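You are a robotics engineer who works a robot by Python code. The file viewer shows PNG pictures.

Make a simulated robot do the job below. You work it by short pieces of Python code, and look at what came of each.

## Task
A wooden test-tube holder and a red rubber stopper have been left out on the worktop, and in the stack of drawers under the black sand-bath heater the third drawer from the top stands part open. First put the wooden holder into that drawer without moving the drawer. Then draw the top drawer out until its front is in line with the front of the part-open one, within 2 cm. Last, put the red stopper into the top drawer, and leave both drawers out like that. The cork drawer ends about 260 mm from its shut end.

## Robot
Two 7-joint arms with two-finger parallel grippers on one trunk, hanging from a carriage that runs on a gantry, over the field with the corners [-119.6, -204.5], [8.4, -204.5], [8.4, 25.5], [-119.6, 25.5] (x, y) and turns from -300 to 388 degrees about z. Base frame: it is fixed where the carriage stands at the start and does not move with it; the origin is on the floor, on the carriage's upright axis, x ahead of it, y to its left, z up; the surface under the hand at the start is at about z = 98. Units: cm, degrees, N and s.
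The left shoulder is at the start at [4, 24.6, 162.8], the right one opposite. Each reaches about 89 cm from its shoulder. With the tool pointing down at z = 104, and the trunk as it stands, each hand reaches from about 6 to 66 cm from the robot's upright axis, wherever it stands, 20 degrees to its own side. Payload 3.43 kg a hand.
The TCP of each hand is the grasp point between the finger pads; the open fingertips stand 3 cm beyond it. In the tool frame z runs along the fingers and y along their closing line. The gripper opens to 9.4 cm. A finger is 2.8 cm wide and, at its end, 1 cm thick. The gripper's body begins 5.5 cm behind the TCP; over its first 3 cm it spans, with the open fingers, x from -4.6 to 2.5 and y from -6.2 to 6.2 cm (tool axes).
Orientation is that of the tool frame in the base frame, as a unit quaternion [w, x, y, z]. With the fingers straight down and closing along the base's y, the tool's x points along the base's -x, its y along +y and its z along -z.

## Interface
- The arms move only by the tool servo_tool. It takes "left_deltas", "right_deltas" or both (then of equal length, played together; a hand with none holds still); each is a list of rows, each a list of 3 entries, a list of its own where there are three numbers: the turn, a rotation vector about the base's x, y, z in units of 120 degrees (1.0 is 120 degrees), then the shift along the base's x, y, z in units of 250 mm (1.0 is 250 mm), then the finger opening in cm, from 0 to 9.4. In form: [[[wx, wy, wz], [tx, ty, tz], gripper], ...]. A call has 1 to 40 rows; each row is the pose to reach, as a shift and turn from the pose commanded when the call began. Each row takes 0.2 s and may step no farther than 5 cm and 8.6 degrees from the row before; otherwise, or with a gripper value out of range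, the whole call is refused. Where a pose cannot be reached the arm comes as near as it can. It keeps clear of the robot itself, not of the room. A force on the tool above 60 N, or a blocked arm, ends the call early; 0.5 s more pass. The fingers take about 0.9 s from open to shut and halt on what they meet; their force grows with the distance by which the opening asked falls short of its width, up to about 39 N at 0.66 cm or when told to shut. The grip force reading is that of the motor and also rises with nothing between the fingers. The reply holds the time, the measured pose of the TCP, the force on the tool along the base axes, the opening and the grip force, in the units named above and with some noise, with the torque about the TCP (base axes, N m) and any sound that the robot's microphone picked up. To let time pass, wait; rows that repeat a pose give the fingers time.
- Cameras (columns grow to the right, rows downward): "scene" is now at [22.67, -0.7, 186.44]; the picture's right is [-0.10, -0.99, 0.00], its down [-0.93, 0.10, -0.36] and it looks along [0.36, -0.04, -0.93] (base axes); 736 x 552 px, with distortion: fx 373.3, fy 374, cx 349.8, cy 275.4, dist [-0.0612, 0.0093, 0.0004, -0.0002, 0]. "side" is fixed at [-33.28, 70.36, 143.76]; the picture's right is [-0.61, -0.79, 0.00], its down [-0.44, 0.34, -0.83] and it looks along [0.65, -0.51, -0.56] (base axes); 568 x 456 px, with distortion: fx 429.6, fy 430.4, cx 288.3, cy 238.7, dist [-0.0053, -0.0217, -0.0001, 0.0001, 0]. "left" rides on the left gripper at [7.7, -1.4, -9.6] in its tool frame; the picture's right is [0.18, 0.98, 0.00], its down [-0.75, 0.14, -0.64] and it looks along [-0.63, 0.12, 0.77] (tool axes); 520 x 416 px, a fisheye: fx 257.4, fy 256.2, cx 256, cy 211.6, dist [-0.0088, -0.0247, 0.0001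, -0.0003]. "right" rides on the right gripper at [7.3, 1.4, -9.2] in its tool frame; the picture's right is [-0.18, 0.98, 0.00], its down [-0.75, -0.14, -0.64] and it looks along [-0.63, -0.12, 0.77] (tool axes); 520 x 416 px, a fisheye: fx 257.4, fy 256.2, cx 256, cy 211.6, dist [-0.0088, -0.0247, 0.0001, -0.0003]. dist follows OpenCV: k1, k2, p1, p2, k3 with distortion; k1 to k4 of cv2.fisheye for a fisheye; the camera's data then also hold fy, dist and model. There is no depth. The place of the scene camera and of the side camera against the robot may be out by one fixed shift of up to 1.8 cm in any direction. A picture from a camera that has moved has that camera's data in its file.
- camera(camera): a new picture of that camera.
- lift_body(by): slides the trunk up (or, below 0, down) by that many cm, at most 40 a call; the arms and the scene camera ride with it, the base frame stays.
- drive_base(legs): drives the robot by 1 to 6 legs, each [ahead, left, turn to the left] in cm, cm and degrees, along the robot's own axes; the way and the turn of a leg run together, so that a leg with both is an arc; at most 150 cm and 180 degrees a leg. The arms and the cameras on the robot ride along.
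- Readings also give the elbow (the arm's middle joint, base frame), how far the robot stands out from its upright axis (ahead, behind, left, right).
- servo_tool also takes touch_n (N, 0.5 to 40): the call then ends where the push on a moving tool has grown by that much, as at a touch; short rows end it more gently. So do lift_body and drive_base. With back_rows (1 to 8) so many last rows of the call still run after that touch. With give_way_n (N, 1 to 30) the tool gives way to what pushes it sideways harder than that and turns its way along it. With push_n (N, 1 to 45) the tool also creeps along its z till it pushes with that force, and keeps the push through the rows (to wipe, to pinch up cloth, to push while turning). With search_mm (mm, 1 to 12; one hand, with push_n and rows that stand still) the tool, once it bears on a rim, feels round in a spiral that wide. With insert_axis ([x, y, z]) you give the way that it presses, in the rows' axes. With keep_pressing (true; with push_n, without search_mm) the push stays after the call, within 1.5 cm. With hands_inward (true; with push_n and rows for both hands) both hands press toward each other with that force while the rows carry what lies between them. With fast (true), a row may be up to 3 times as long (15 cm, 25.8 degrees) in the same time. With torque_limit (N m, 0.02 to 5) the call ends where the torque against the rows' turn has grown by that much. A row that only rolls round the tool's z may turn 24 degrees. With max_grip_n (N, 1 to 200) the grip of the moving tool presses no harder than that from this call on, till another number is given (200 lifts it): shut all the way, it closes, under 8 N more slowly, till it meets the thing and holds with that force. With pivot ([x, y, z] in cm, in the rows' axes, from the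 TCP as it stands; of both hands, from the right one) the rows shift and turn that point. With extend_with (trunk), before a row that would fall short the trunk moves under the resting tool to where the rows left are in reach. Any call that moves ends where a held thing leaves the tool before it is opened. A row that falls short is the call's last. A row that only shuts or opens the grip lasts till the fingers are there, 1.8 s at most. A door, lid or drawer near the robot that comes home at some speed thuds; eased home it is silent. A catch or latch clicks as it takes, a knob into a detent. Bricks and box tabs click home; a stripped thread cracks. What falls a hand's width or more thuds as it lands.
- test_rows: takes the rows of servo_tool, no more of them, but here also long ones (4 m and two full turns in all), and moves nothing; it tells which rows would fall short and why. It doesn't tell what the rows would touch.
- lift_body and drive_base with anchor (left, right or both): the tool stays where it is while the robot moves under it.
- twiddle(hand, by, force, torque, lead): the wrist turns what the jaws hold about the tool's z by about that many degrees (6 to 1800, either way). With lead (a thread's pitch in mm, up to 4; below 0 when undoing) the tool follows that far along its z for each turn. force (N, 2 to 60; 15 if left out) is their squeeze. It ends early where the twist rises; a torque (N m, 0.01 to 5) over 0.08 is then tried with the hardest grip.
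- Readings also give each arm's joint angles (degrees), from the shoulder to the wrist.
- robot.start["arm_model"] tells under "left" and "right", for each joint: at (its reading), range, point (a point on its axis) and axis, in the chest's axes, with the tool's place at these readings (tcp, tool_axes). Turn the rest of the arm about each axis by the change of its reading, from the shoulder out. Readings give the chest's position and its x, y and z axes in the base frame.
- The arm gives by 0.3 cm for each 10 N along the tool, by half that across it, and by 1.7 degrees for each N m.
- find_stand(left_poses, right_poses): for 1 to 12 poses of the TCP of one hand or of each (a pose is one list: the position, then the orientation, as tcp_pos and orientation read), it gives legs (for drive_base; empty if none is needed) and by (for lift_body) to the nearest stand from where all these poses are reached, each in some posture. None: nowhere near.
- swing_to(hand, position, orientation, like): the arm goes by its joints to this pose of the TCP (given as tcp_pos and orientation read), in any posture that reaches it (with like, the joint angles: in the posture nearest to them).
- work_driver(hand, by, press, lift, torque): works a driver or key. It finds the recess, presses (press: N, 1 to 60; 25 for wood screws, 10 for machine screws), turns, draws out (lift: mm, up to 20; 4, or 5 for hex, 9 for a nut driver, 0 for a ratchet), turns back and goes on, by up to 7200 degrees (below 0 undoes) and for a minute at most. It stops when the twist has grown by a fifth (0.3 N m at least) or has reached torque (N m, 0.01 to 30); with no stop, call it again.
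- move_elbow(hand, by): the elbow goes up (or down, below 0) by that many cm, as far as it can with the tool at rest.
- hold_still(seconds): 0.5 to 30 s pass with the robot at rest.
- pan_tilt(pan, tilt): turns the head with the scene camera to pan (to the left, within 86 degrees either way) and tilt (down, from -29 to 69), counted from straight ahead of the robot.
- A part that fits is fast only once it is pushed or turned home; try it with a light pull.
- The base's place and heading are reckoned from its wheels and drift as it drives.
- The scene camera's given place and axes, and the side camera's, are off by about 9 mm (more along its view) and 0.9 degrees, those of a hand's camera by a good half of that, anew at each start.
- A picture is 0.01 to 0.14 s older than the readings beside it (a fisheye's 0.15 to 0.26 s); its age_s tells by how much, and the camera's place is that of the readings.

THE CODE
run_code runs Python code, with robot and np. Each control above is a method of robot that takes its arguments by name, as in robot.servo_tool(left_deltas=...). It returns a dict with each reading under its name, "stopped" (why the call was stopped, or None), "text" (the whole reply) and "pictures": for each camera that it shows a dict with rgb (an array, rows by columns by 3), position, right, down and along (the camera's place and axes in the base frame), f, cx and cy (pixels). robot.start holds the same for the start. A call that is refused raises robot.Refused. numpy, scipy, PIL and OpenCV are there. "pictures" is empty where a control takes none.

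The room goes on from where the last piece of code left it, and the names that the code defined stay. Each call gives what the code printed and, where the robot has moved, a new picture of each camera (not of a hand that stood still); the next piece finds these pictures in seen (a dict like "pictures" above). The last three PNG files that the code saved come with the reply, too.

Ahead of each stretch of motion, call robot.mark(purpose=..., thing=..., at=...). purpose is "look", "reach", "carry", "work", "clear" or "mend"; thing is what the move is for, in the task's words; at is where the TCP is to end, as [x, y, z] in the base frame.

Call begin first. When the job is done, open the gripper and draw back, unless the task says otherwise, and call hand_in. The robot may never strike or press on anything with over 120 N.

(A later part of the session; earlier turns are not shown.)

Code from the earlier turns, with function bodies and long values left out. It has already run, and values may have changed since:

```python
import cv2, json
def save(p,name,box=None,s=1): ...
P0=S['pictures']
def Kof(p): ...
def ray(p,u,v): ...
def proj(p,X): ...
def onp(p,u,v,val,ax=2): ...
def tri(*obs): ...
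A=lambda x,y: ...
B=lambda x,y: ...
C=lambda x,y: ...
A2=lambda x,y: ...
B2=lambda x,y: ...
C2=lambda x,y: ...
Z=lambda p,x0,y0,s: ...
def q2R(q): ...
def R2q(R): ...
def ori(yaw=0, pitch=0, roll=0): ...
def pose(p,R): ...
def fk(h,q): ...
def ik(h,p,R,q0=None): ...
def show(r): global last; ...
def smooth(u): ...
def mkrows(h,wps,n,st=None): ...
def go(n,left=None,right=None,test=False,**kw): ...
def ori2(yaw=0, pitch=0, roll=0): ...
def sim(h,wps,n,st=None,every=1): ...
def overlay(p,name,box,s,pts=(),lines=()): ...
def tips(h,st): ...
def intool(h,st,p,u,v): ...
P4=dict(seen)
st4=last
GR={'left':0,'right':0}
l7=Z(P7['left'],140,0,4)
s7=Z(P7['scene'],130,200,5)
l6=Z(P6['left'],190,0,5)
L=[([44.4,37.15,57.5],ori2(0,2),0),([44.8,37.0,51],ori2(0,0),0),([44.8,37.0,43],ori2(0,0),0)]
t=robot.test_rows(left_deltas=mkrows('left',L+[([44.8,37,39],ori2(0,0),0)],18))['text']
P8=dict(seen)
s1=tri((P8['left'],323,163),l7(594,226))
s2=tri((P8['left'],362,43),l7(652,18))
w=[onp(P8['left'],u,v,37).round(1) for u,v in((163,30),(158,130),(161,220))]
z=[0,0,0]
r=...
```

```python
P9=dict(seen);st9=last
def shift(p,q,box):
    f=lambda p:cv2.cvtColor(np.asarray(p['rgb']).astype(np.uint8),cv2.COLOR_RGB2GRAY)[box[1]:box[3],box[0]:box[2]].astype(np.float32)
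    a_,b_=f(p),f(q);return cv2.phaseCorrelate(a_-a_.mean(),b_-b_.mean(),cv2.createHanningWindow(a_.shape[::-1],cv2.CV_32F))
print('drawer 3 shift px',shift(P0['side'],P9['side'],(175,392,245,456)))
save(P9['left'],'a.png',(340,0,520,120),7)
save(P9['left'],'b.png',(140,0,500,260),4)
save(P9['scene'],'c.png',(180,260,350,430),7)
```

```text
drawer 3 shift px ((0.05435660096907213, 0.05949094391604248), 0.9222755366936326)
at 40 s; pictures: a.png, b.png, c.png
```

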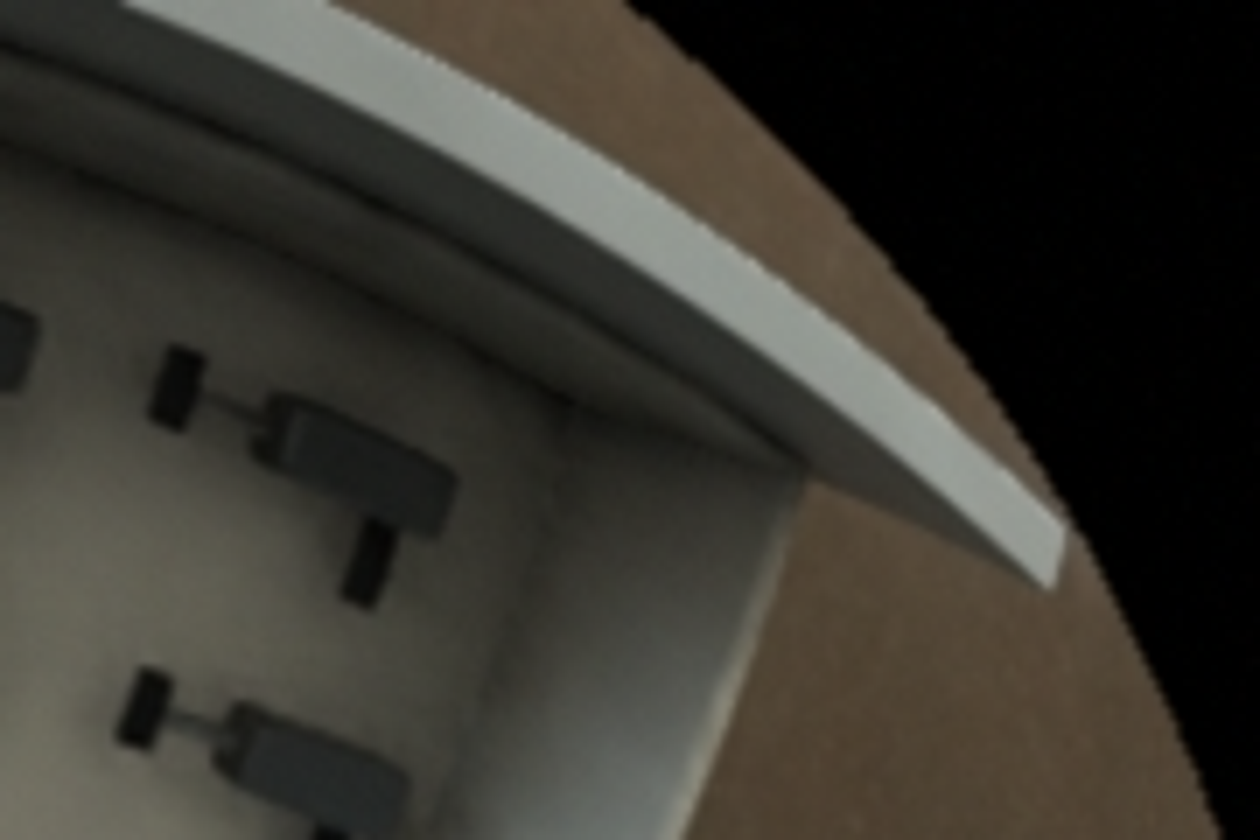

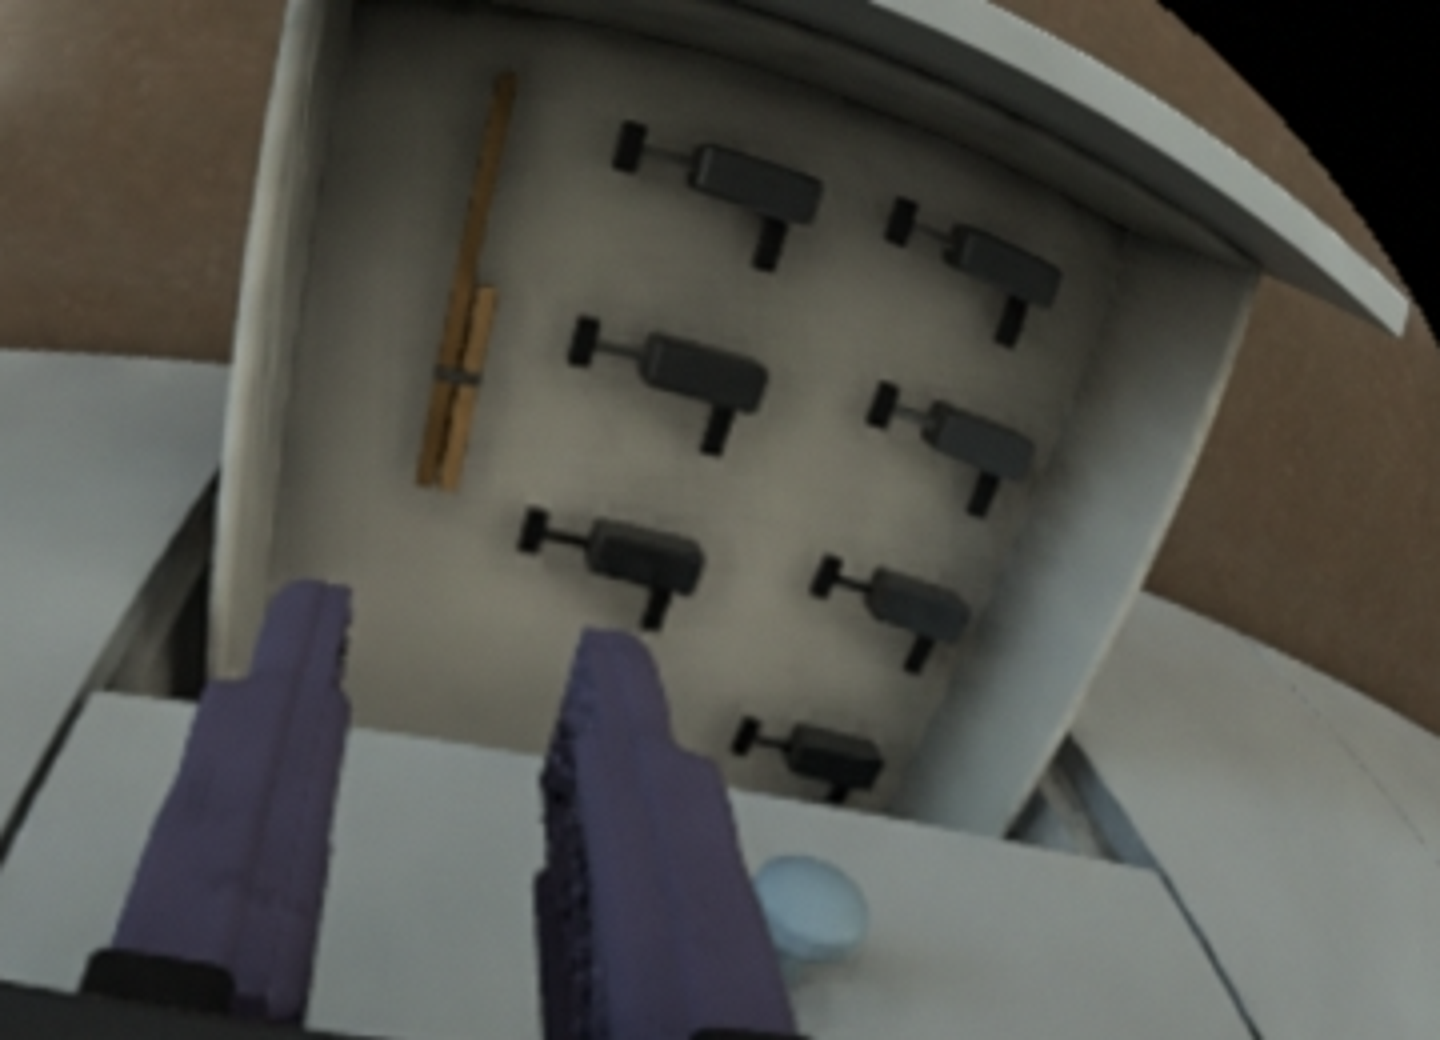

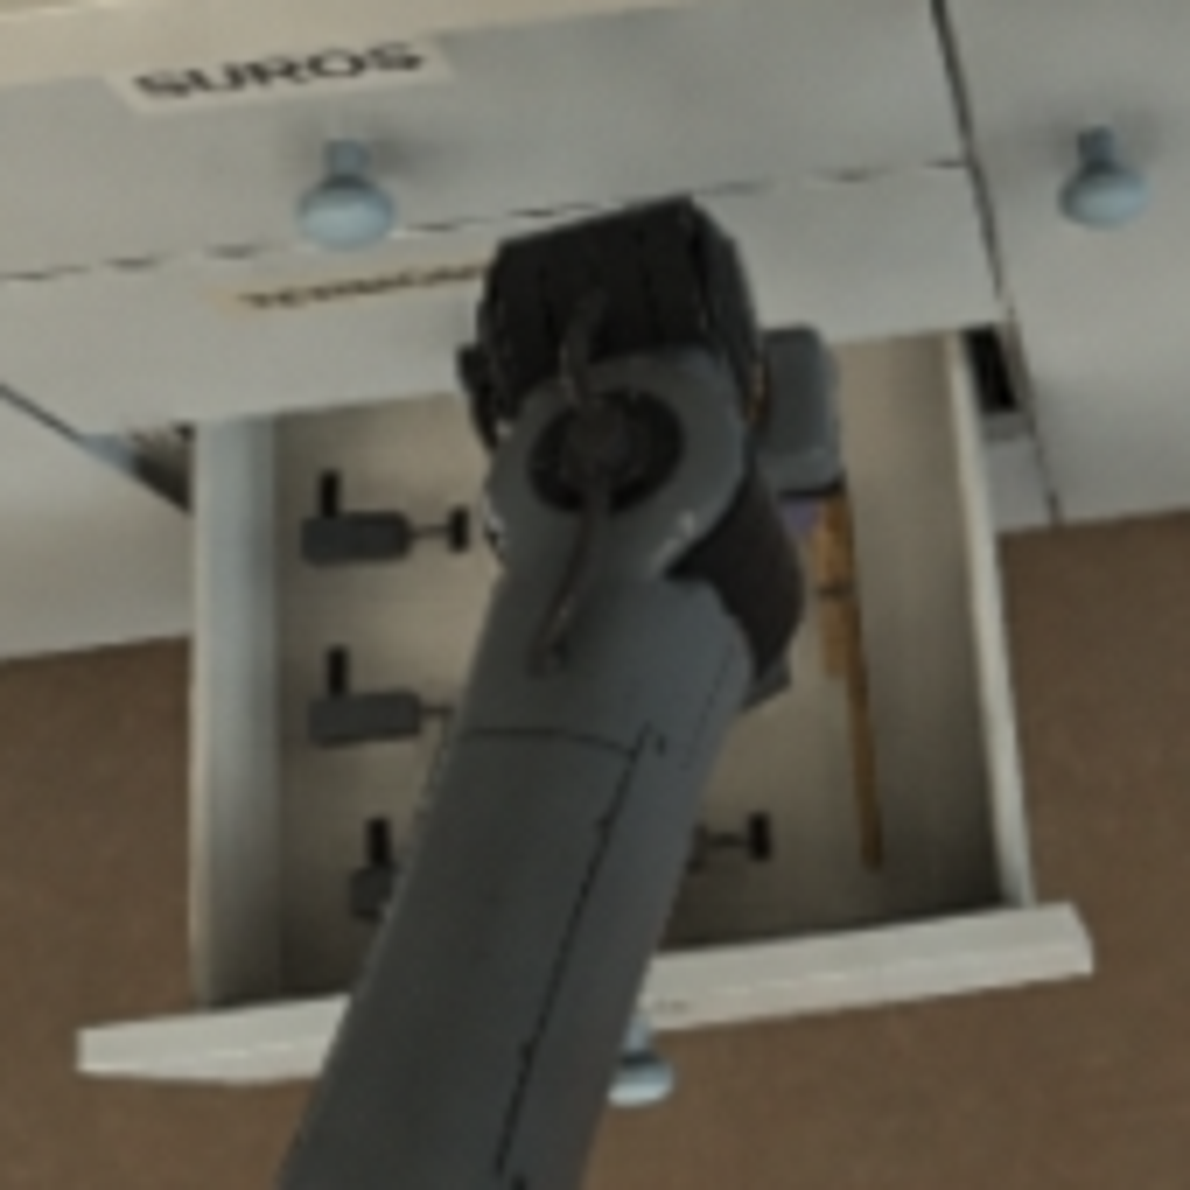

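```python
l9a=Z(P9['left'],340,0,7);l9=Z(P9['left'],140,0,4);s9=Z(P9['scene'],180,260,7)
for z in(52.5,53):
    print(z,'outer',[onp(*l9a(*k),z-.3).round(1) for k in((328,0),(700,232),(1070,522))],'inner',onp(*l9a(1053,592),z-.3).round(1))
    print('  closed',onp(*l9(93,689),z).round(1),onp(*l9(1157,870),z).round(1))
    print('  scene outer',onp(*s9(1088,940),z-.3).round(1),onp(*s9(78,1070),z-.3).round(1),'closed',onp(*s9(1000,322),z).round(1),onp(*s9(82,437),z).round(1))
    print('  start left outer',onp(*C(930,65),z-.3).round(1),'closed',onp(*C(312,268),z).round(1),onp(*C(848,370),z).round(1))
print('knob1',onp(*l6(618,592),51.6,0),onp(*B(581,338),51.6,0),onp(*s7(258,190),52.1,0))
print('knob dia',np.linalg.norm(onp(*s7(208,192),81.2)-onp(*s7(308,188),81.2)),'stem base',onp(*s7(258,128),81.2),'head',onp(*s7(258,190),81.2))
L=[([42.5,42,78.5],ori2(0,24),4.5),([44.5,47.1,85],ori2(0,50),6.5)]
sim('left',L,14)
go(14,left=L,test=True)
L2=L+[([50.3,47.1,82.3],ori2(0,50),6.5),([25,47.1,82.3],ori2(0,50),6.5),([20,47.1,85],ori2(0,50),6.5),([19,62,86],ori2(0,45),6.5)]
go(40,left=L2,test=True)
o=sim('left',L2,40);print([x[0].tolist() for x in o[::4]])
```

```text
52.5 outer [array([28. , 47.5, 52.2]), array([28.2, 55.4, 52.2]), array([27.7, 67.5, 52.2])] inner [29.6 67.5 52.2]
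  closed [54.4 26.9 52.5] [54.4 67.6 52.5]
  scene outer [29.  26.3 52.2] [28.2 66.6 52.2] closed [54.8 27.6 52.5] [54.  67.2 52.5]
  start left outer [27.9 66.8 52.2] closed [53.9 26.7 52.5] [54.  67.  52.5]
53 outer [array([28.2, 47.3, 52.7]), array([28.4, 55. , 52.7]), array([27.9, 66.9, 52.7])] inner [29.7 66.9 52.7]
  closed [54.1 27.1 53. ] [54.1 67.  53. ]
  scene outer [29.  26.3 52.7] [28.1 66.4 52.7] closed [54.7 27.6 53. ] [53.8 67.  53. ]
  start left outer [28.  66.7 52.7] closed [53.8 26.8 53. ] [54.  66.9 53. ]
knob1 [51.6        47.12304809 81.45062926] [51.6        47.47951743 81.57058755] [52.1        47.10806722 80.94358506]
knob dia 3.289574367375994 stem base [54.25320842 47.13008372 81.2       ] head [51.95525384 46.99226997 81.2       ]
left j6 [-67, -68, -68, -67, -65, -62, -58, -54, -50, -45, -41, -37, -35, -34] maxerr 0.0 end [-21.  -4.   1. 105.   1. -34.  -4.] elbow [ -6.  46. 104.]
left_deltas max step 2.04 5.36
every row is in reach
left_deltas max step 3.61 7.41
every row is in reach
left j6 [-67, -67, -68, -68, -67, -66, -65, -63, -60, -57, -51, -44, -37, -34, -34, -32, -31, -31, -31, -30, -28, -26, -24, -20, -17, -14, -12, -11, -11, -11, -12, -12, -13, -13, -13, -13, -13, -13, -13, -13] maxerr 0.0 end [-63.  14.  19. 121. -14. -13.  22.] elbow [-25.  58. 120.]
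[[11.0, -9.0, -8.0, 57.0, 20.0, -67.0, -8.0], [2.0, -7.0, -10.0, 72.0, 21.0, -67.0, -10.0], [-10.0, -5.0, -9.0, 92.0, 19.0, -60.0, -11.0], [-21.0, -3.0, -1.0, 105.0, 3.0, -37.0, -4.0], [-11.0, -2.0, 0.0, 92.0, 2.0, -31.0, -2.0], [-25.0, -2.0, -0.0, 103.0, 1.0, -28.0, -2.0], [-47.0, -2.0, -1.0, 114.0, 1.0, -17.0, -2.0], [-61.0, -2.0, -1.0, 122.0, 1.0, -11.0, -2.0], [-63.0, 4.0, 7.0, 124.0, -5.0, -13.0, 8.0], [-63.0, 12.0, 16.0, 122.0, -12.0, -13.0, 19.0]]
at 40 s; pictures: scene, side
```

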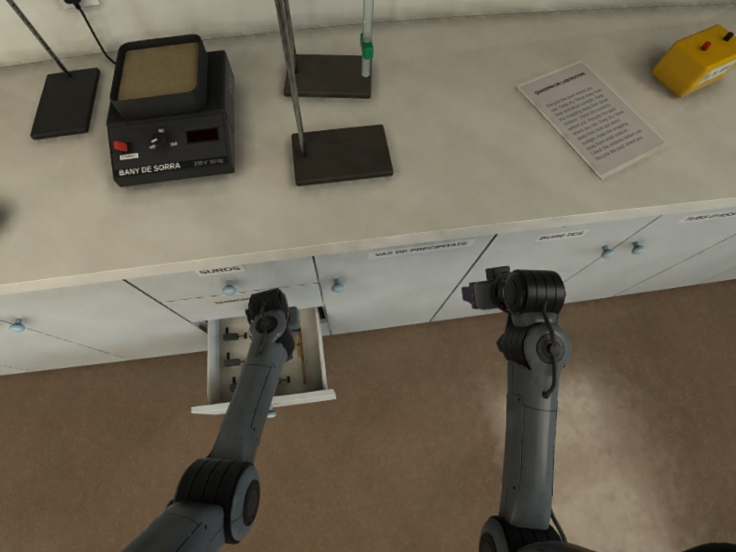

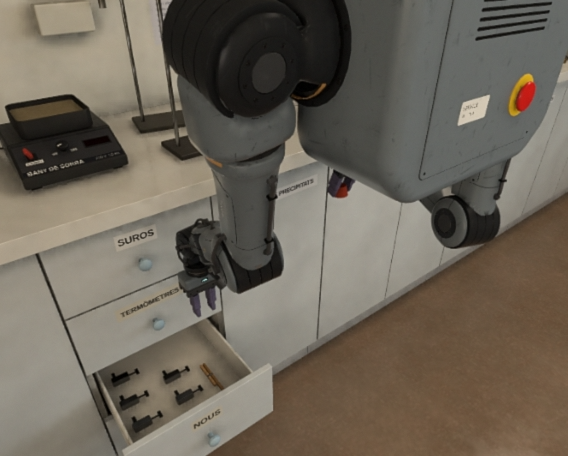

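```python
L=[([43,42,78.8],ori2(0,22),4.8),([45.3,47.1,85],ori2(0,45),6.5)]
robot.mark(purpose='reach',thing='top drawer knob',at=[50.45,47.1,82.55])
r=go(13,left=L)
```

```text
stopped: None
  clock 43.1
  left_tcp_pos [45.28, 47.18, 84.93]
  left_orientation [0.381, 0.0, 0.925, 0.001]
  left_ft_force [0.1, -0.5, -0.4]
  left_width 6.42
  left_grasp_force 0.1
  left_joint angles [-17.7, -5.0, 1.6, 104.6, 1.7, -42.0, -6.0]
  left_elbow [-3.8, 45.57, 103.68]
  right_tcp_pos [40.96, -6.04, 91.41]
  right_orientation [0.17, 0.002, 0.985, 0.001]
  right_ft_force [0.1, 0.0, -0.1]
  right_width 4.55
  right_grasp_force 13.6
  right_joint angles [-10.1, -7.7, 13.9, 116.5, -7.4, -85.7, -8.7]
  right_elbow [0.21, 3.19, 103.34]
  robot x, y, heading [-1.22, 23.55, -0.5]
  chest position [-0.66, 23.75, 136.8]
  stands out [49.0, 9.4, 30.8, 34.4]
  + left joints allow a turn about the tool's z of [290.0, -10.0]
  + stops so far 1
at 43 s; pictures: scene, left, side
```

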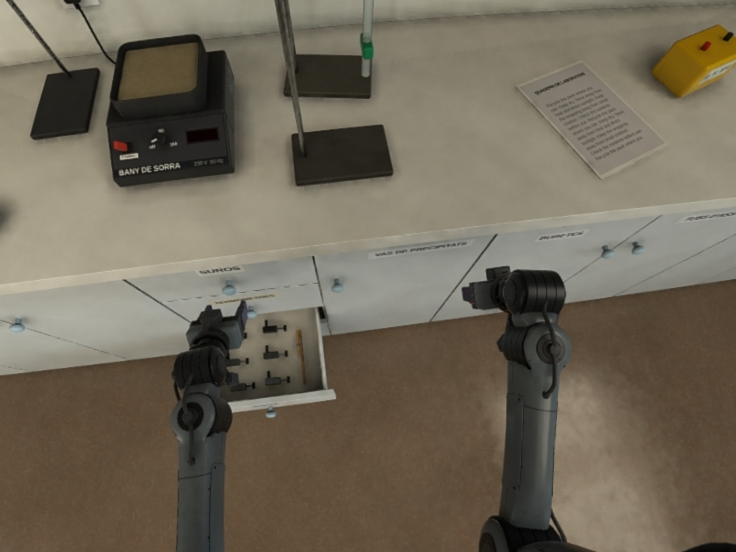

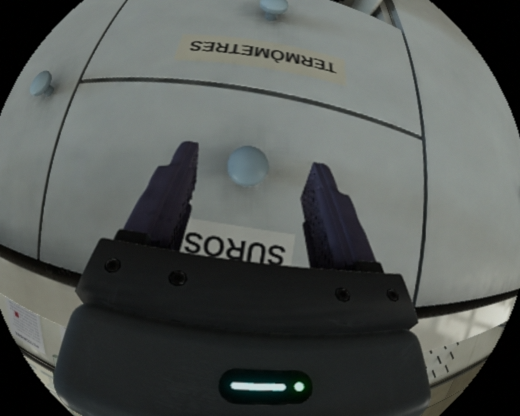

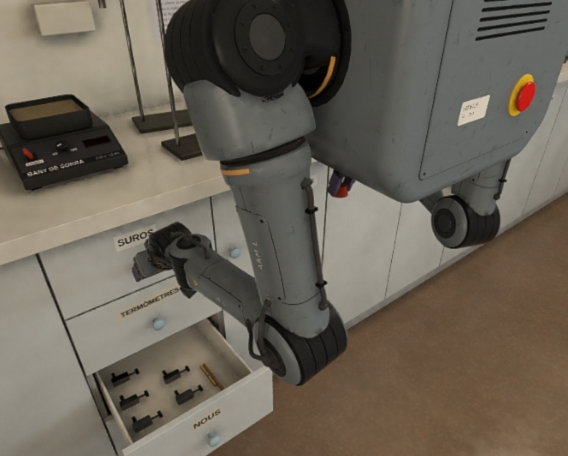

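```python
P10=dict(seen)
print('knob',tri((P10['left'],248,165.5),l6(618,592)),tri((P10['left'],248,165.5),C(616,360)))
print('corner R',tri((P10['left'],80,80),l6(14,420)),'corner L',tri((P10['left'],423,138),l6(1030,640)))
print('knob2',tri((P10['left'],273,7),l9(810,903)))
print('sep',np.linalg.norm(onp(P10['left'],80,80,54.1,0)-onp(P10['left'],423,138,54.1,0)))
```

```text
knob (array([51.72, 47.  , 81.19]), [0.2, 0.2]) (array([51.7 , 46.77, 81.13]), [0.03, 0.03])
corner R (array([54.05, 27.38, 72.78]), [0.08, 0.08]) corner L (array([53.98, 66.8 , 72.86]), [0.17, 0.17])
knob2 (array([51.86, 46.87, 61.4 ]), [0.35, 0.35])
sep 39.443593184914356
at 43 s; pictures: none, as the robot has not moved
```

```python
robot.mark(purpose='reach',thing='top drawer knob',at=[50.4,47.0,82.4])
rows=mkrows('left',[([50.4,47.0,82.4],ori2(0,45),5.8)],8)
r=robot.servo_tool(left_deltas=rows,touch_n=5);last=r;print(r['stopped'],r['left_tcp_pos'],r['left_ft_force'])
if not r['stopped']:
    r=robot.servo_tool(left_deltas=[[[0,0,0],[0,0,0],0]],max_grip_n=200);GR['left']=0
show(r)
```

```text
None [50.4, 47.03, 82.36] [-0.3, -0.2, -0.2]
stopped: None
  clock 47.0
  left_tcp_pos [50.39, 47.14, 82.35]
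  left_orientation [0.385, -0.002, 0.923, 0.001]
  left_ft_force [0.1, 4.0, 0.1]
  left_width 3.17
  left_grasp_force 39.3
  left_joint angles [-8.6, -4.4, 2.0, 92.3, 1.9, -38.2, -5.5]
  left_elbow [1.23, 46.04, 102.75]
  right_tcp_pos [40.97, -5.97, 91.4]
  right_orientation [0.17, 0.002, 0.985, 0.001]
  right_ft_force [0.1, -0.3, -0.8]
  right_width 4.55
  right_grasp_force 14.6
  right_joint angles [-10.1, -7.7, 13.9, 116.5, -7.4, -85.7, -8.7]
  right_elbow [0.21, 3.19, 103.34]
  robot x, y, heading [-1.22, 23.55, -0.5]
  chest position [-0.66, 23.8, 136.8]
  stands out [54.2, 9.4, 30.8, 34.4]
  + left_mean force [-0.01, 1.15, 0.18]
  + right_mean force [0.11, 0.03, -0.38]
  + left joints allow a turn about the tool's z of [300.0, -10.0]
  + stops so far 1
at 47 s; pictures: scene, left, side
```

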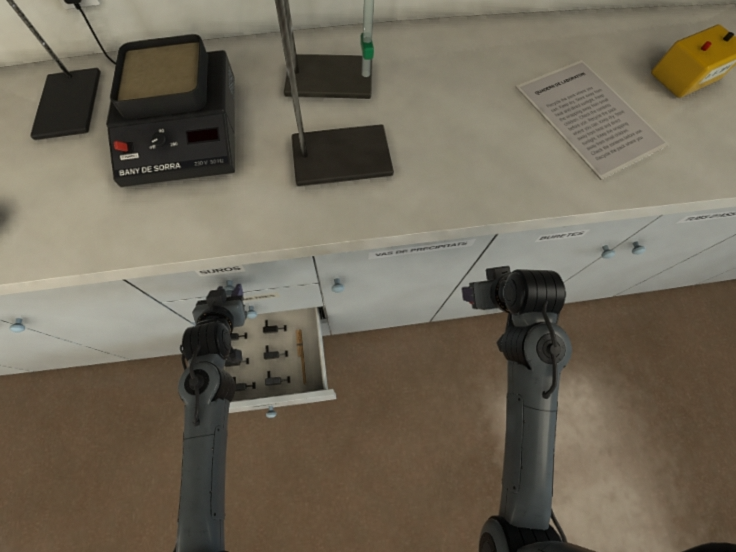

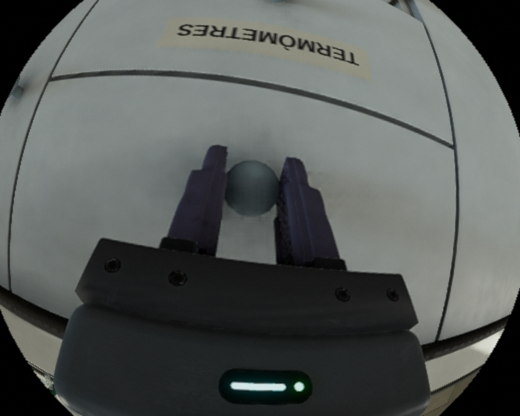

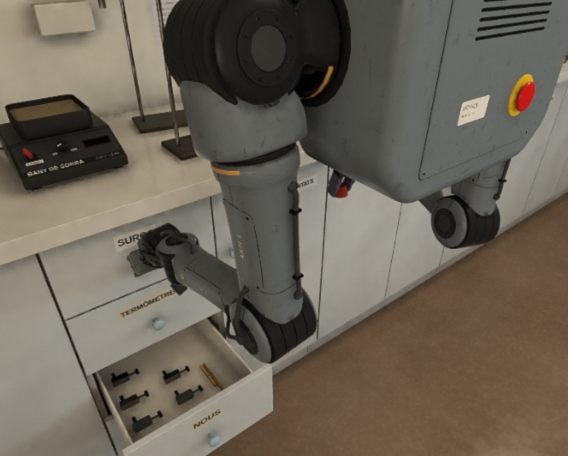

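```python
P11=dict(seen);x0=last['left_tcp_pos'][0]
robot.mark(purpose='work',thing='top drawer',at=[x0-25.2,47.1,82.35])
n=26
rows=[[[0,0,0],[-25.2*smooth(i/n)/25,0,0],0] for i in range(1,n+1)]
r=robot.servo_tool(left_deltas=rows,give_way_n=8);show(r)
```

```text
stopped: None
  clock 52.5
  left_tcp_pos [25.43, 47.07, 82.49]
  left_orientation [0.388, 0.0, 0.922, 0.003]
  left_ft_force [2.8, 3.4, 0.1]
  left_width 3.17
  left_grasp_force 39.0
  left_joint angles [-49.6, -4.3, 0.3, 117.0, -0.2, -21.8, -4.0]
  left_elbow [-20.44, 46.07, 112.42]
  right_tcp_pos [40.97, -5.94, 91.54]
  right_orientation [0.17, 0.001, 0.985, 0.002]
  right_ft_force [-0.4, 0.9, -0.4]
  right_width 4.55
  right_grasp_force 14.5
  right_joint angles [-10.1, -7.7, 13.9, 116.5, -7.4, -85.7, -8.7]
  right_elbow [0.21, 3.19, 103.34]
  robot x, y, heading [-1.22, 23.55, -0.5]
  chest position [-0.62, 23.81, 136.8]
  stands out [44.4, 26.6, 30.8, 34.3]
  + left joints allow a turn about the tool's z of [200.0, -20.0]
  + stops so far 1
at 53 s; pictures: scene, left, side
```

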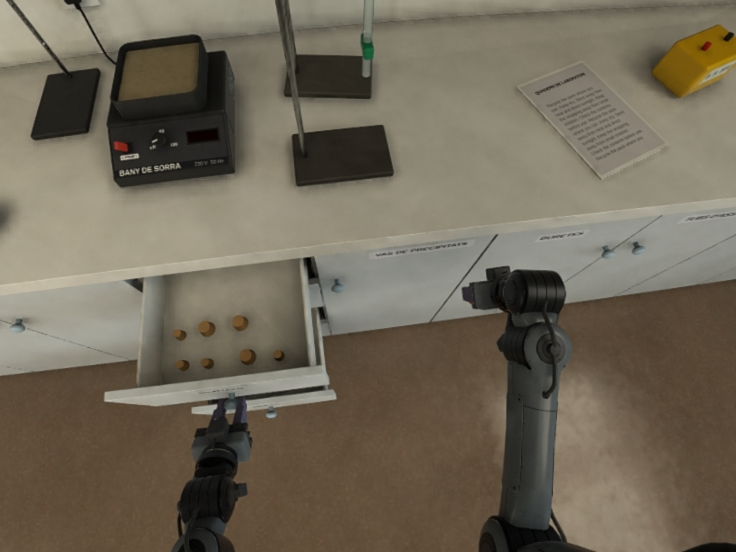

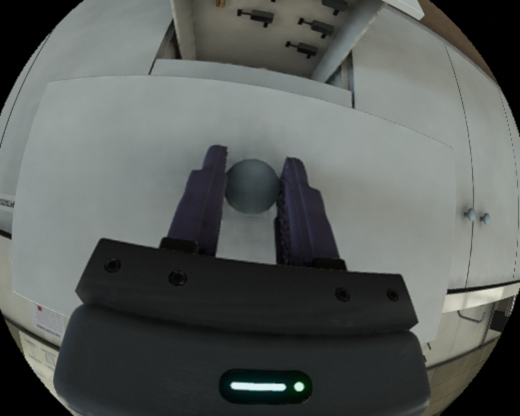

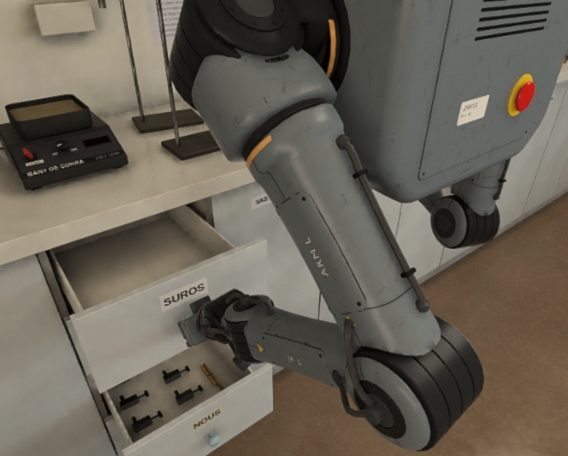

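```python
P12=dict(seen)
def avgcam(nm,k=4):
    ps=[robot.camera(camera=nm)['pictures'][nm] for _ in range(k)]
    p=dict(ps[-1]);p['rgb']=np.mean([np.asarray(q['rgb'],float) for q in ps],0);return p
sc12=avgcam('scene');sd12=avgcam('side')
save(sc12,'a.png',(90,240,350,430),5)
save(sd12,'b.png',(20,190,290,456),4)
save(sc12,'c.png',(280,340,350,420),14)
print('drawer 3 shift px',shift(P0['side'],sd12,(175,400,245,456)))
```

```text
drawer 3 shift px ((0.07050081980607104, 0.11066803487209853), 0.9106353266371621)
at 53 s; pictures: a.png, b.png, c.png
```

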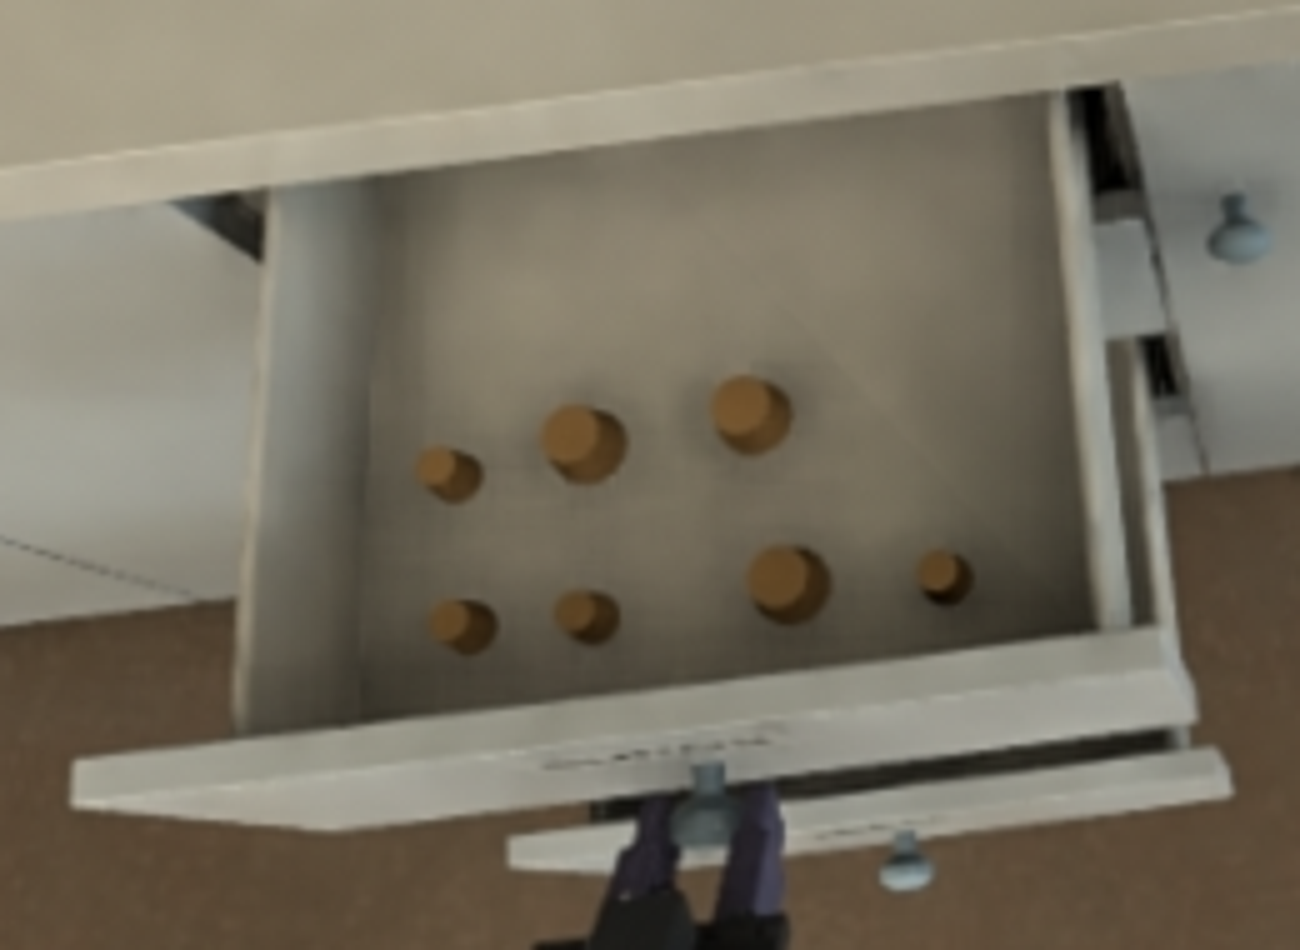

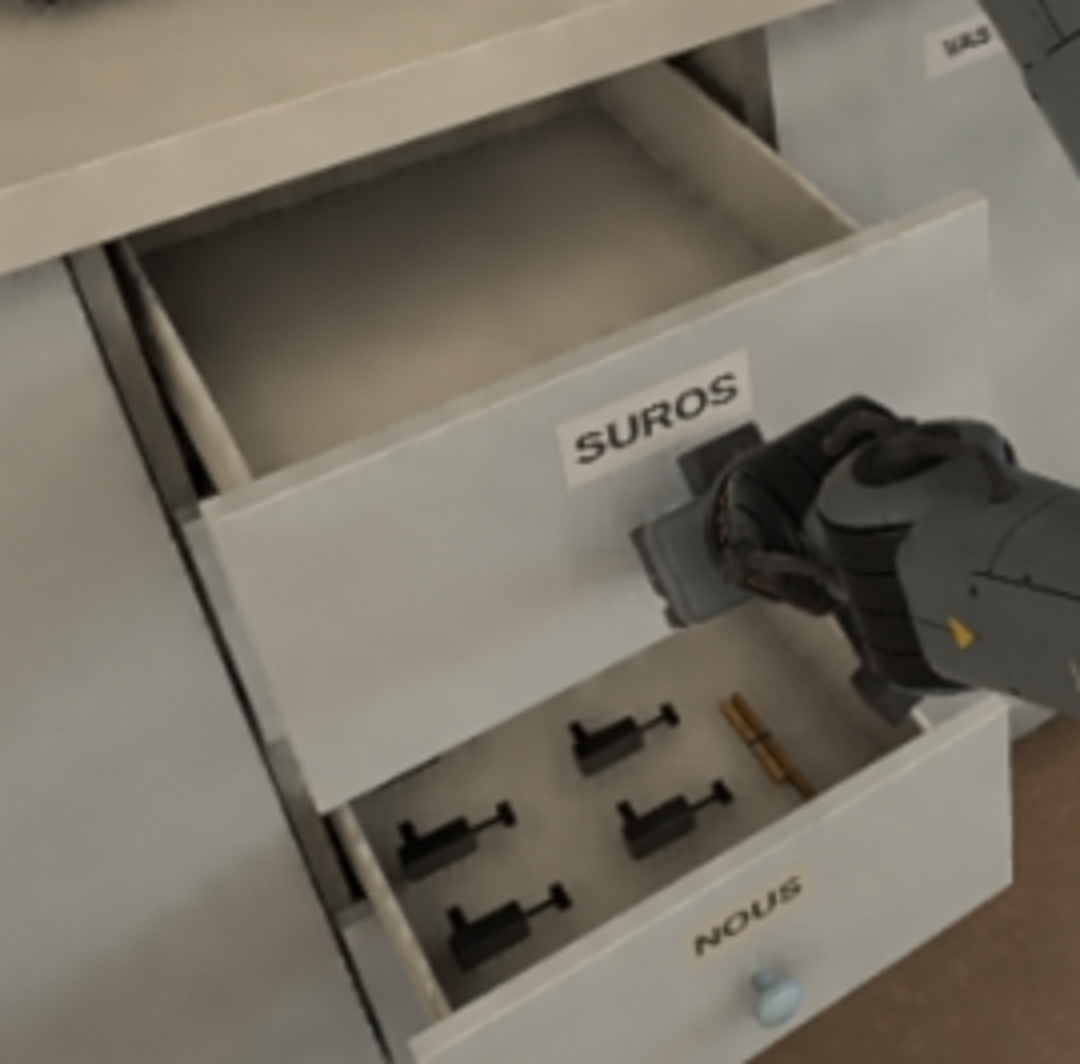

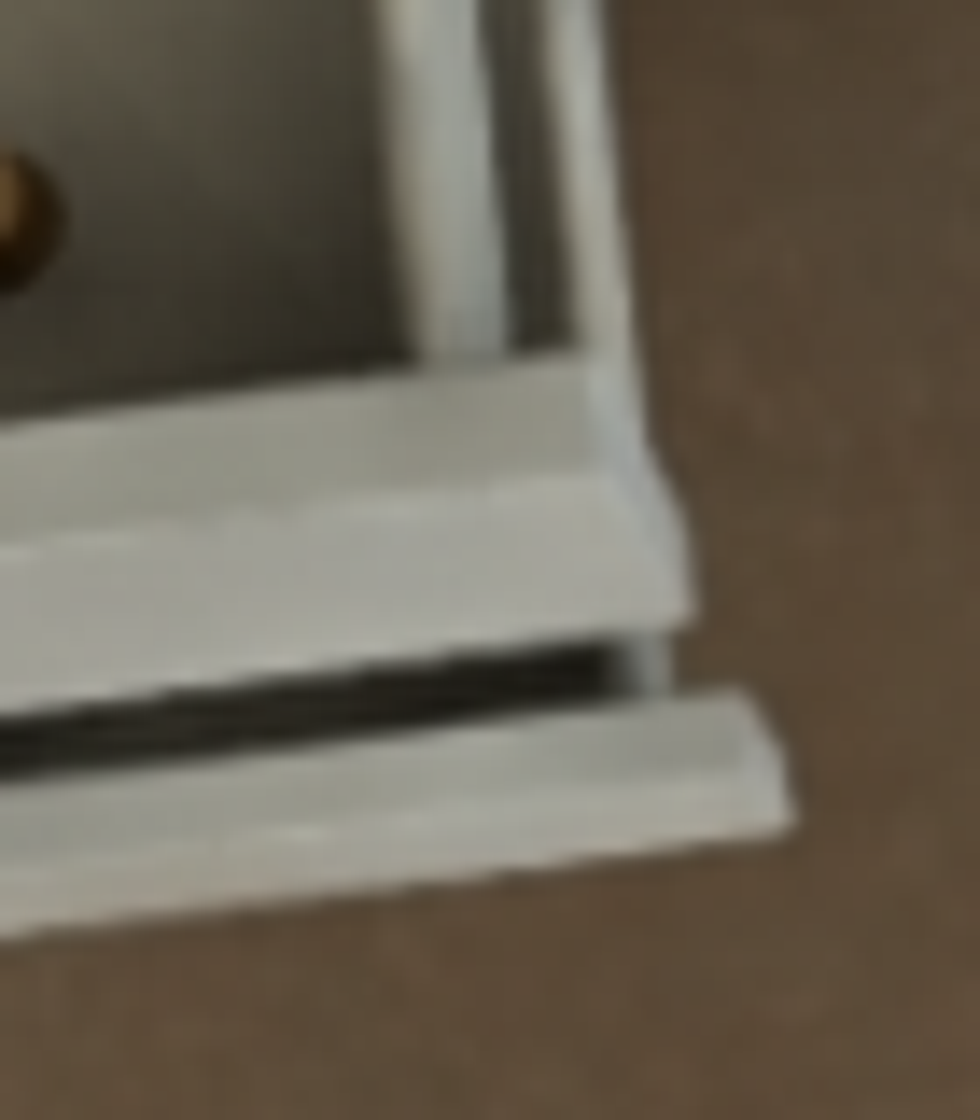

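```python
sa=Z(sc12,90,240,5);sb=Z(sd12,20,190,4);sc_=Z(sc12,280,340,14)
print('scene R',[onp(*sc_(*k),z).round(2) for k,z in(((598,478),92.6),((695,625),73),((750,775),52.7),((797,826),33))])
print('scene L',[onp(*sa(*k),z).round(2) for k,z in(((71,806),92.6),((335,831),73),((508,866),52.7))])
print('side R',[onp(*sb(*k),27.6,1).round(2) for k in((987,202),(1007,706),(1012,882))])
print('side L',[onp(*sb(*k),67.2,1).round(2) for k in((212,519),(322,813),(420,1060))])
print('side L z',[onp(*sb(*k),z).round(2) for k,z in(((212,519),92.6),((322,813),73),((420,1060),52.7))])
print('tri',tri(sc_(598,478),sb(987,202)),tri(sc_(750,775),sb(1007,706)),tri(sa(71,806),sb(212,519)),tri(sa(335,831),sb(322,813)),tri(sa(508,866),sb(420,1060)))
print('corks',[onp(*sa(*k),77.3).round(1) for k in((753,417),(790,586),(946,578),(588,445))])
print('wall R top',[onp(*sa(*k),87).round(1) for k in((1052,100),(1098,628))],'L',[onp(*sa(*k),87).round(1) for k in((280,190),(246,730))])
print('edge',[onp(*sa(*k),97.8).round(1) for k in((300,135),(800,70),(1100,32))])
```

```text
scene R [array([30.14, 27.08, 92.6 ]), array([30.02, 26.89, 73.  ]), array([28.9 , 26.97, 52.7 ]), array([28.92, 26.71, 33.  ])]
scene L [array([29.3 , 66.21, 92.6 ]), array([29.22, 66.2 , 73.  ]), array([28.15, 66.37, 52.7 ])]
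side R [array([29.26, 27.6 , 92.16]), array([28.97, 27.6 , 51.91]), array([29.09, 27.6 , 32.41])]
side L [array([27.04, 67.2 , 94.61]), array([31.25, 67.2 , 71.25]), array([32.05, 67.2 , 47.65])]
side L z [array([29.5 , 67.07, 92.6 ]), array([29.69, 67.28, 73.  ]), array([28.62, 67.37, 52.7 ])]
tri (array([30.22, 27.07, 91.44]), [0.1, 0.1]) (array([29.14, 27.2 , 51.42]), [0.24, 0.24]) (array([29.52, 66.8 , 92.27]), [0.36, 0.36]) (array([29.54, 66.87, 72.66]), [0.53, 0.53]) (array([28.45, 66.97, 52.37]), [0.51, 0.51])
corks [array([45.3, 45.8, 77.3]), array([37.4, 44.2, 77.3]), array([37. , 37.2, 77.3]), array([44.8, 53.4, 77.3])]
wall R top [array([55.2, 30.2, 87. ]), array([32.7, 29.8, 87. ])] L [array([54.7, 63.5, 87. ]), array([32.2, 63. , 87. ])]
edge [array([52. , 57. , 97.8]), array([52.5, 38.3, 97.8]), array([52.8, 27.2, 97.8])]
at 53 s; pictures: none, as the robot has not moved
```

```python
robot.mark(purpose='work',thing='top drawer',at=[24.7,47.1,82.5])
rows=[[[0,0,0],[-d/25,0,0],0] for d in (0.2,0.5,0.7)]
r=robot.servo_tool(left_deltas=rows,touch_n=10);show(r)
# extent of the hand camera from the earlier side picture
s4=Z(P4['side'],235,70,5);Rl=q2R(st4['left_orientation']);pl=np.array(st4['left_tcp_pos'])
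for k in((353,52),(335,82),(320,25),(182,100),(105,100),(105,165),(188,318)):
    o,d=ray(*s4(*k));o=Rl.inv().apply(o-pl);d=Rl.inv().apply(d);print(k,(o-d*o[1]/d[1]).round(1))
Rr=[([44.5,14,95],ori2(0,20),0),([46.8,34,95.2],ori2(0,20),0),([47.2,37.7,91],ori2(0,20),0)]
sim('right',Rr+[([47.4,37.7,80],ori2(0,20),0)],24)
go(24,right=Rr+[([47.4,37.7,80],ori2(0,20),0)],test=True)
L=[([19,48,85],ori2(0,36),6.0)];sim('left',L,8);go(8,left=L,test=True)
```

```text
stopped: None
  clock 53.5
  left_tcp_pos [24.57, 47.15, 82.5]
  left_orientation [0.387, 0.0, 0.922, 0.002]
  left_ft_force [3.3, 1.6, 1.4]
  left_width 3.17
  left_grasp_force 39.3
  left_joint angles [-51.0, -4.2, 0.4, 117.4, -0.4, -20.9, -3.8]
  left_elbow [-20.99, 46.09, 112.91]
  right_tcp_pos [40.98, -5.98, 91.55]
  right_orientation [0.17, 0.001, 0.985, 0.002]
  right_ft_force [0.3, 0.5, -0.2]
  right_width 4.55
  right_grasp_force 14.4
  right_joint angles [-10.1, -7.7, 13.9, 116.5, -7.4, -85.7, -8.7]
  right_elbow [0.21, 3.19, 103.34]
  robot x, y, heading [-1.22, 23.55, -0.5]
  chest position [-0.62, 23.79, 136.8]
  stands out [44.4, 27.1, 30.8, 34.4]
  + left joints allow a turn about the tool's z of [200.0, -20.0]
  + stops so far 1
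(353, 52) [ 10.    0.  -11.2]
(335, 82) [ 9.   0.  -9.6]
(320, 25) [  8.1   0.  -12.8]
(182, 100) [ 0.   0.  -8.9]
(105, 100) [-4.4  0.  -9.1]
(105, 165) [-4.6  0.  -5.4]
(188, 318) [0.1 0.  4.1]
right j6 [-86, -86, -87, -87, -88, -89, -90, -91, -92, -93, -94, -94, -94, -93, -92, -90, -85, -81, -77, -74, -70, -67, -65, -65] maxerr 0.0 end [ 27. -17. -57.  48.   7. -65.  51.] elbow [ 19.  12. 109.]
right_deltas max step 3.84 0.08
every row is in reach
left j6 [-21, -23, -24, -26, -28, -30, -31, -31] maxerr 0.0 end [-60.  -2.   0. 127.  -0. -31.  -1.] elbow [-25.  48. 117.]
left_deltas max step 1.13 1.75
every row is in reach
at 54 s; pictures: scene, left, side
```

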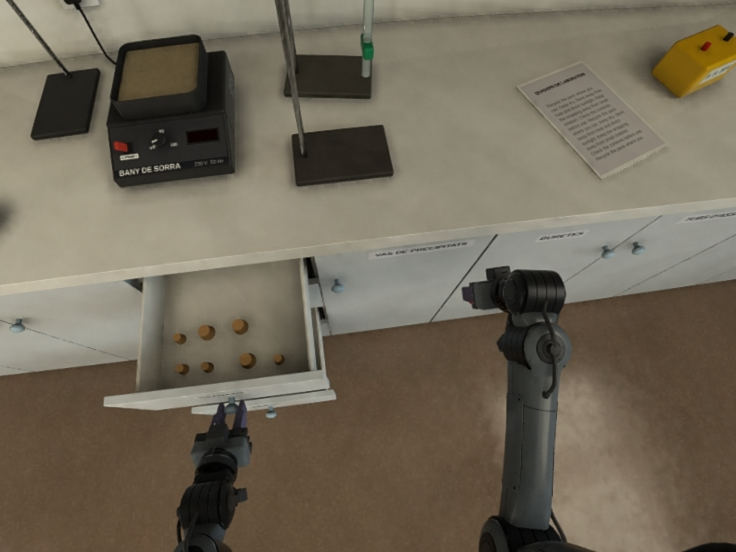

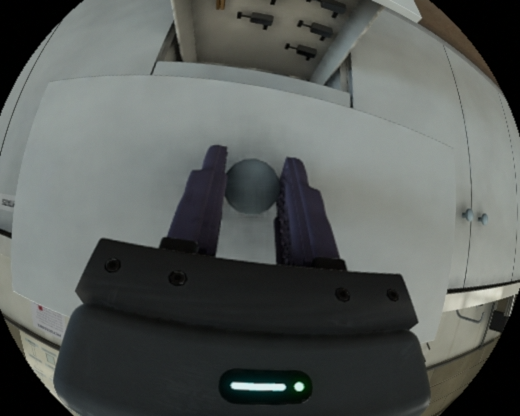

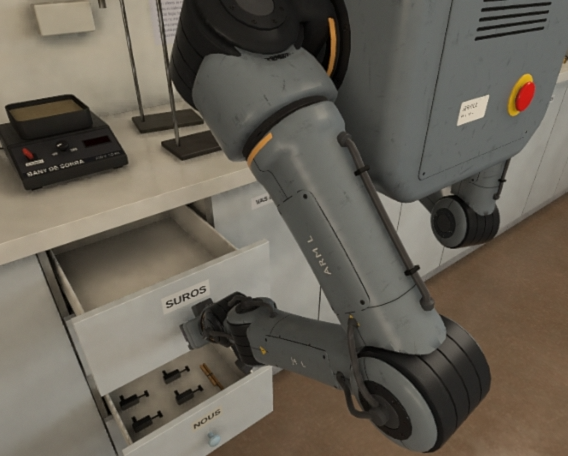

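```python
P13=dict(seen)
robot.mark(purpose='clear',thing='top drawer knob',at=[19,47.3,85])
GR['left']=6.0
rows=[[[0,0,0],[0,0,0],6.0]]+mkrows('left',[([19,47.3,85],ori2(0,38),6.0)],6)
r=robot.servo_tool(left_deltas=rows);last=r;print(r['stopped'],r['left_tcp_pos'],r['left_width'])
if not r['stopped']:
    robot.mark(purpose='carry',thing='red rubber stopper',at=[47,37.7,81])
    r=go(20,right=[([44.3,14,95],ori2(0,20),0),([46.4,33.5,95.2],ori2(0,20),0),([46.8,37.7,90.5],ori2(0,20),0)])
```

```text
None [18.96, 47.12, 84.83] 5.97
stopped: None
  clock 60.0
  left_tcp_pos [18.97, 47.12, 84.83]
  left_orientation [0.324, -0.001, 0.946, -0.001]
  left_ft_force [0.3, 0.0, -0.1]
  left_width 5.97
  left_grasp_force 0.0
  left_joint angles [-60.4, -4.4, -0.2, 126.5, -0.2, -28.3, -3.8]
  left_elbow [-24.38, 45.84, 117.3]
  right_tcp_pos [46.7, 37.47, 90.41]
  right_orientation [0.175, -0.001, 0.985, 0.002]
  right_ft_force [1.0, 0.4, 0.0]
  right_width 4.55
  right_grasp_force 14.4
  right_joint angles [25.9, -11.1, -57.2, 71.1, 9.1, -83.2, 48.4]
  right_elbow [18.92, 7.97, 108.26]
  robot x, y, heading [-1.22, 23.55, -0.5]
  chest position [-0.67, 23.75, 136.8]
  stands out [49.8, 30.7, 30.8, 31.3]
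  + right joints allow a turn about the tool's z of [0.0, -350.0]
  + stops so far 1
at 60 s; pictures: scene, right, left, side
```

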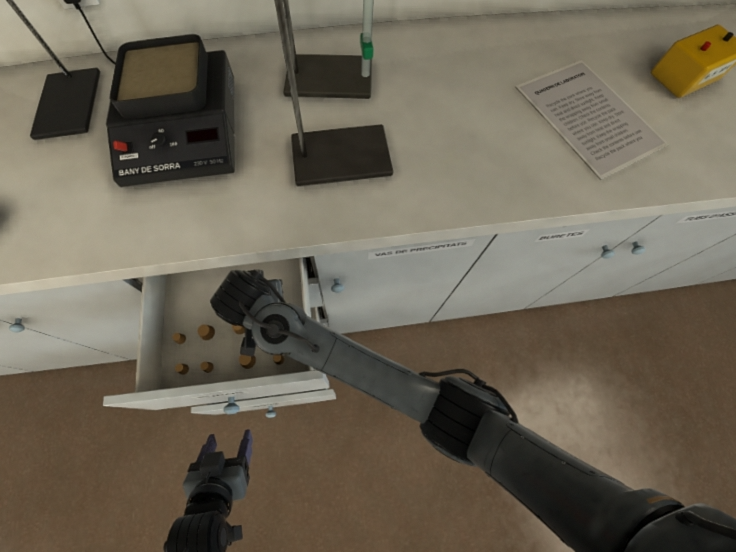

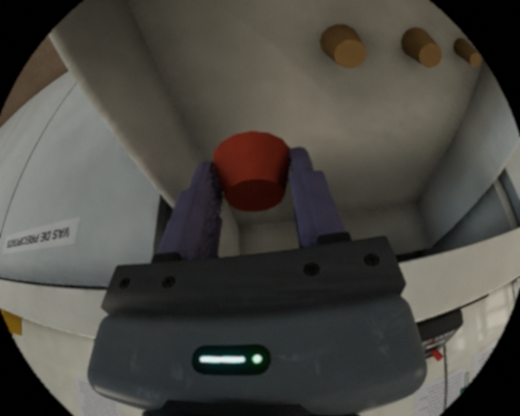

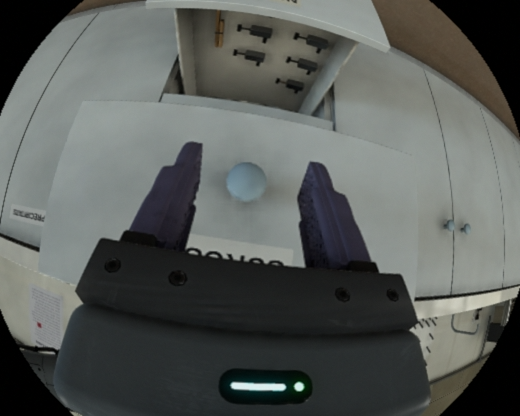

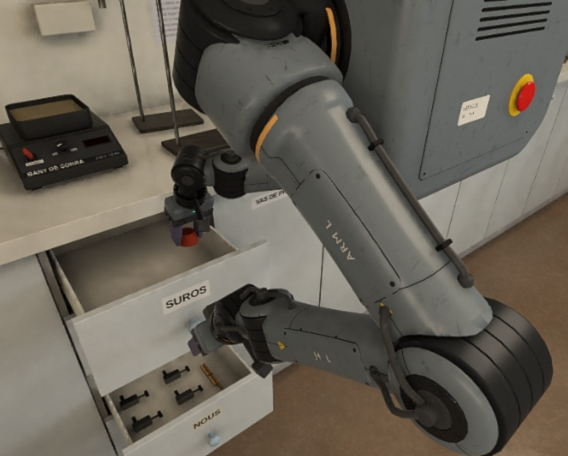

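```python
P14=dict(seen)
pc=dict(P14['right']);pc['position']=pc['position']+q2R(last['right_orientation']).apply([0.65,0.3,-1.05])
print('cork',onp(pc,339,42,77.3).round(1),'floor edge',[onp(pc,u,v,77.3).round(1) for u,v in((135,20),(175,105))],'wall top',[onp(pc,u,v,87).round(1) for u,v in((62,45),(170,200))])
D=[([47.3,37.8,83],ori2(0,20),0)]
for nm,q in (('now',last['right_joint angles']),('end',sim('right',[([47.3,37.8,81],ori2(0,20),0)],6)[-1][0])):
    pts=np.array(fk('right',q)[2])+last['chest position'];print(nm,pts[3:].round(1).tolist())
    if nm=='now': j5=pts[4];print(' j5 px',proj(P14['side'],j5),'housing bottom',onp(P14['side'],230,190,j5[0],0).round(1))
save(P14['side'],'a.png',(140,130,300,300),6)
```

```text
cork [44.5 45.8 77.3] floor edge [array([38.7, 30.6, 77.3]), array([48.2, 30.6, 77.3])] wall top [array([36.4, 31. , 87. ]), array([49.8, 30.9, 87. ])]
right j6 [-82, -79, -76, -71, -68, -67] maxerr 0.0 end [ 26. -16. -57.  50.   9. -67.  50.] elbow [ 19.  11. 109.]
now [[19.2, 8.2, 108.1], [35.1, 31.8, 107.2], [40.2, 37.7, 108.2], [42.1, 37.7, 103.0]]
 j5 px [[229.63601243 171.16274313]] housing bottom [ 35.1  32.1 103.2]
end [[18.8, 11.0, 108.9], [35.1, 32.5, 99.9], [40.5, 38.0, 98.6], [42.4, 38.0, 93.4]]
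at 60 s; pictures: a.png
```

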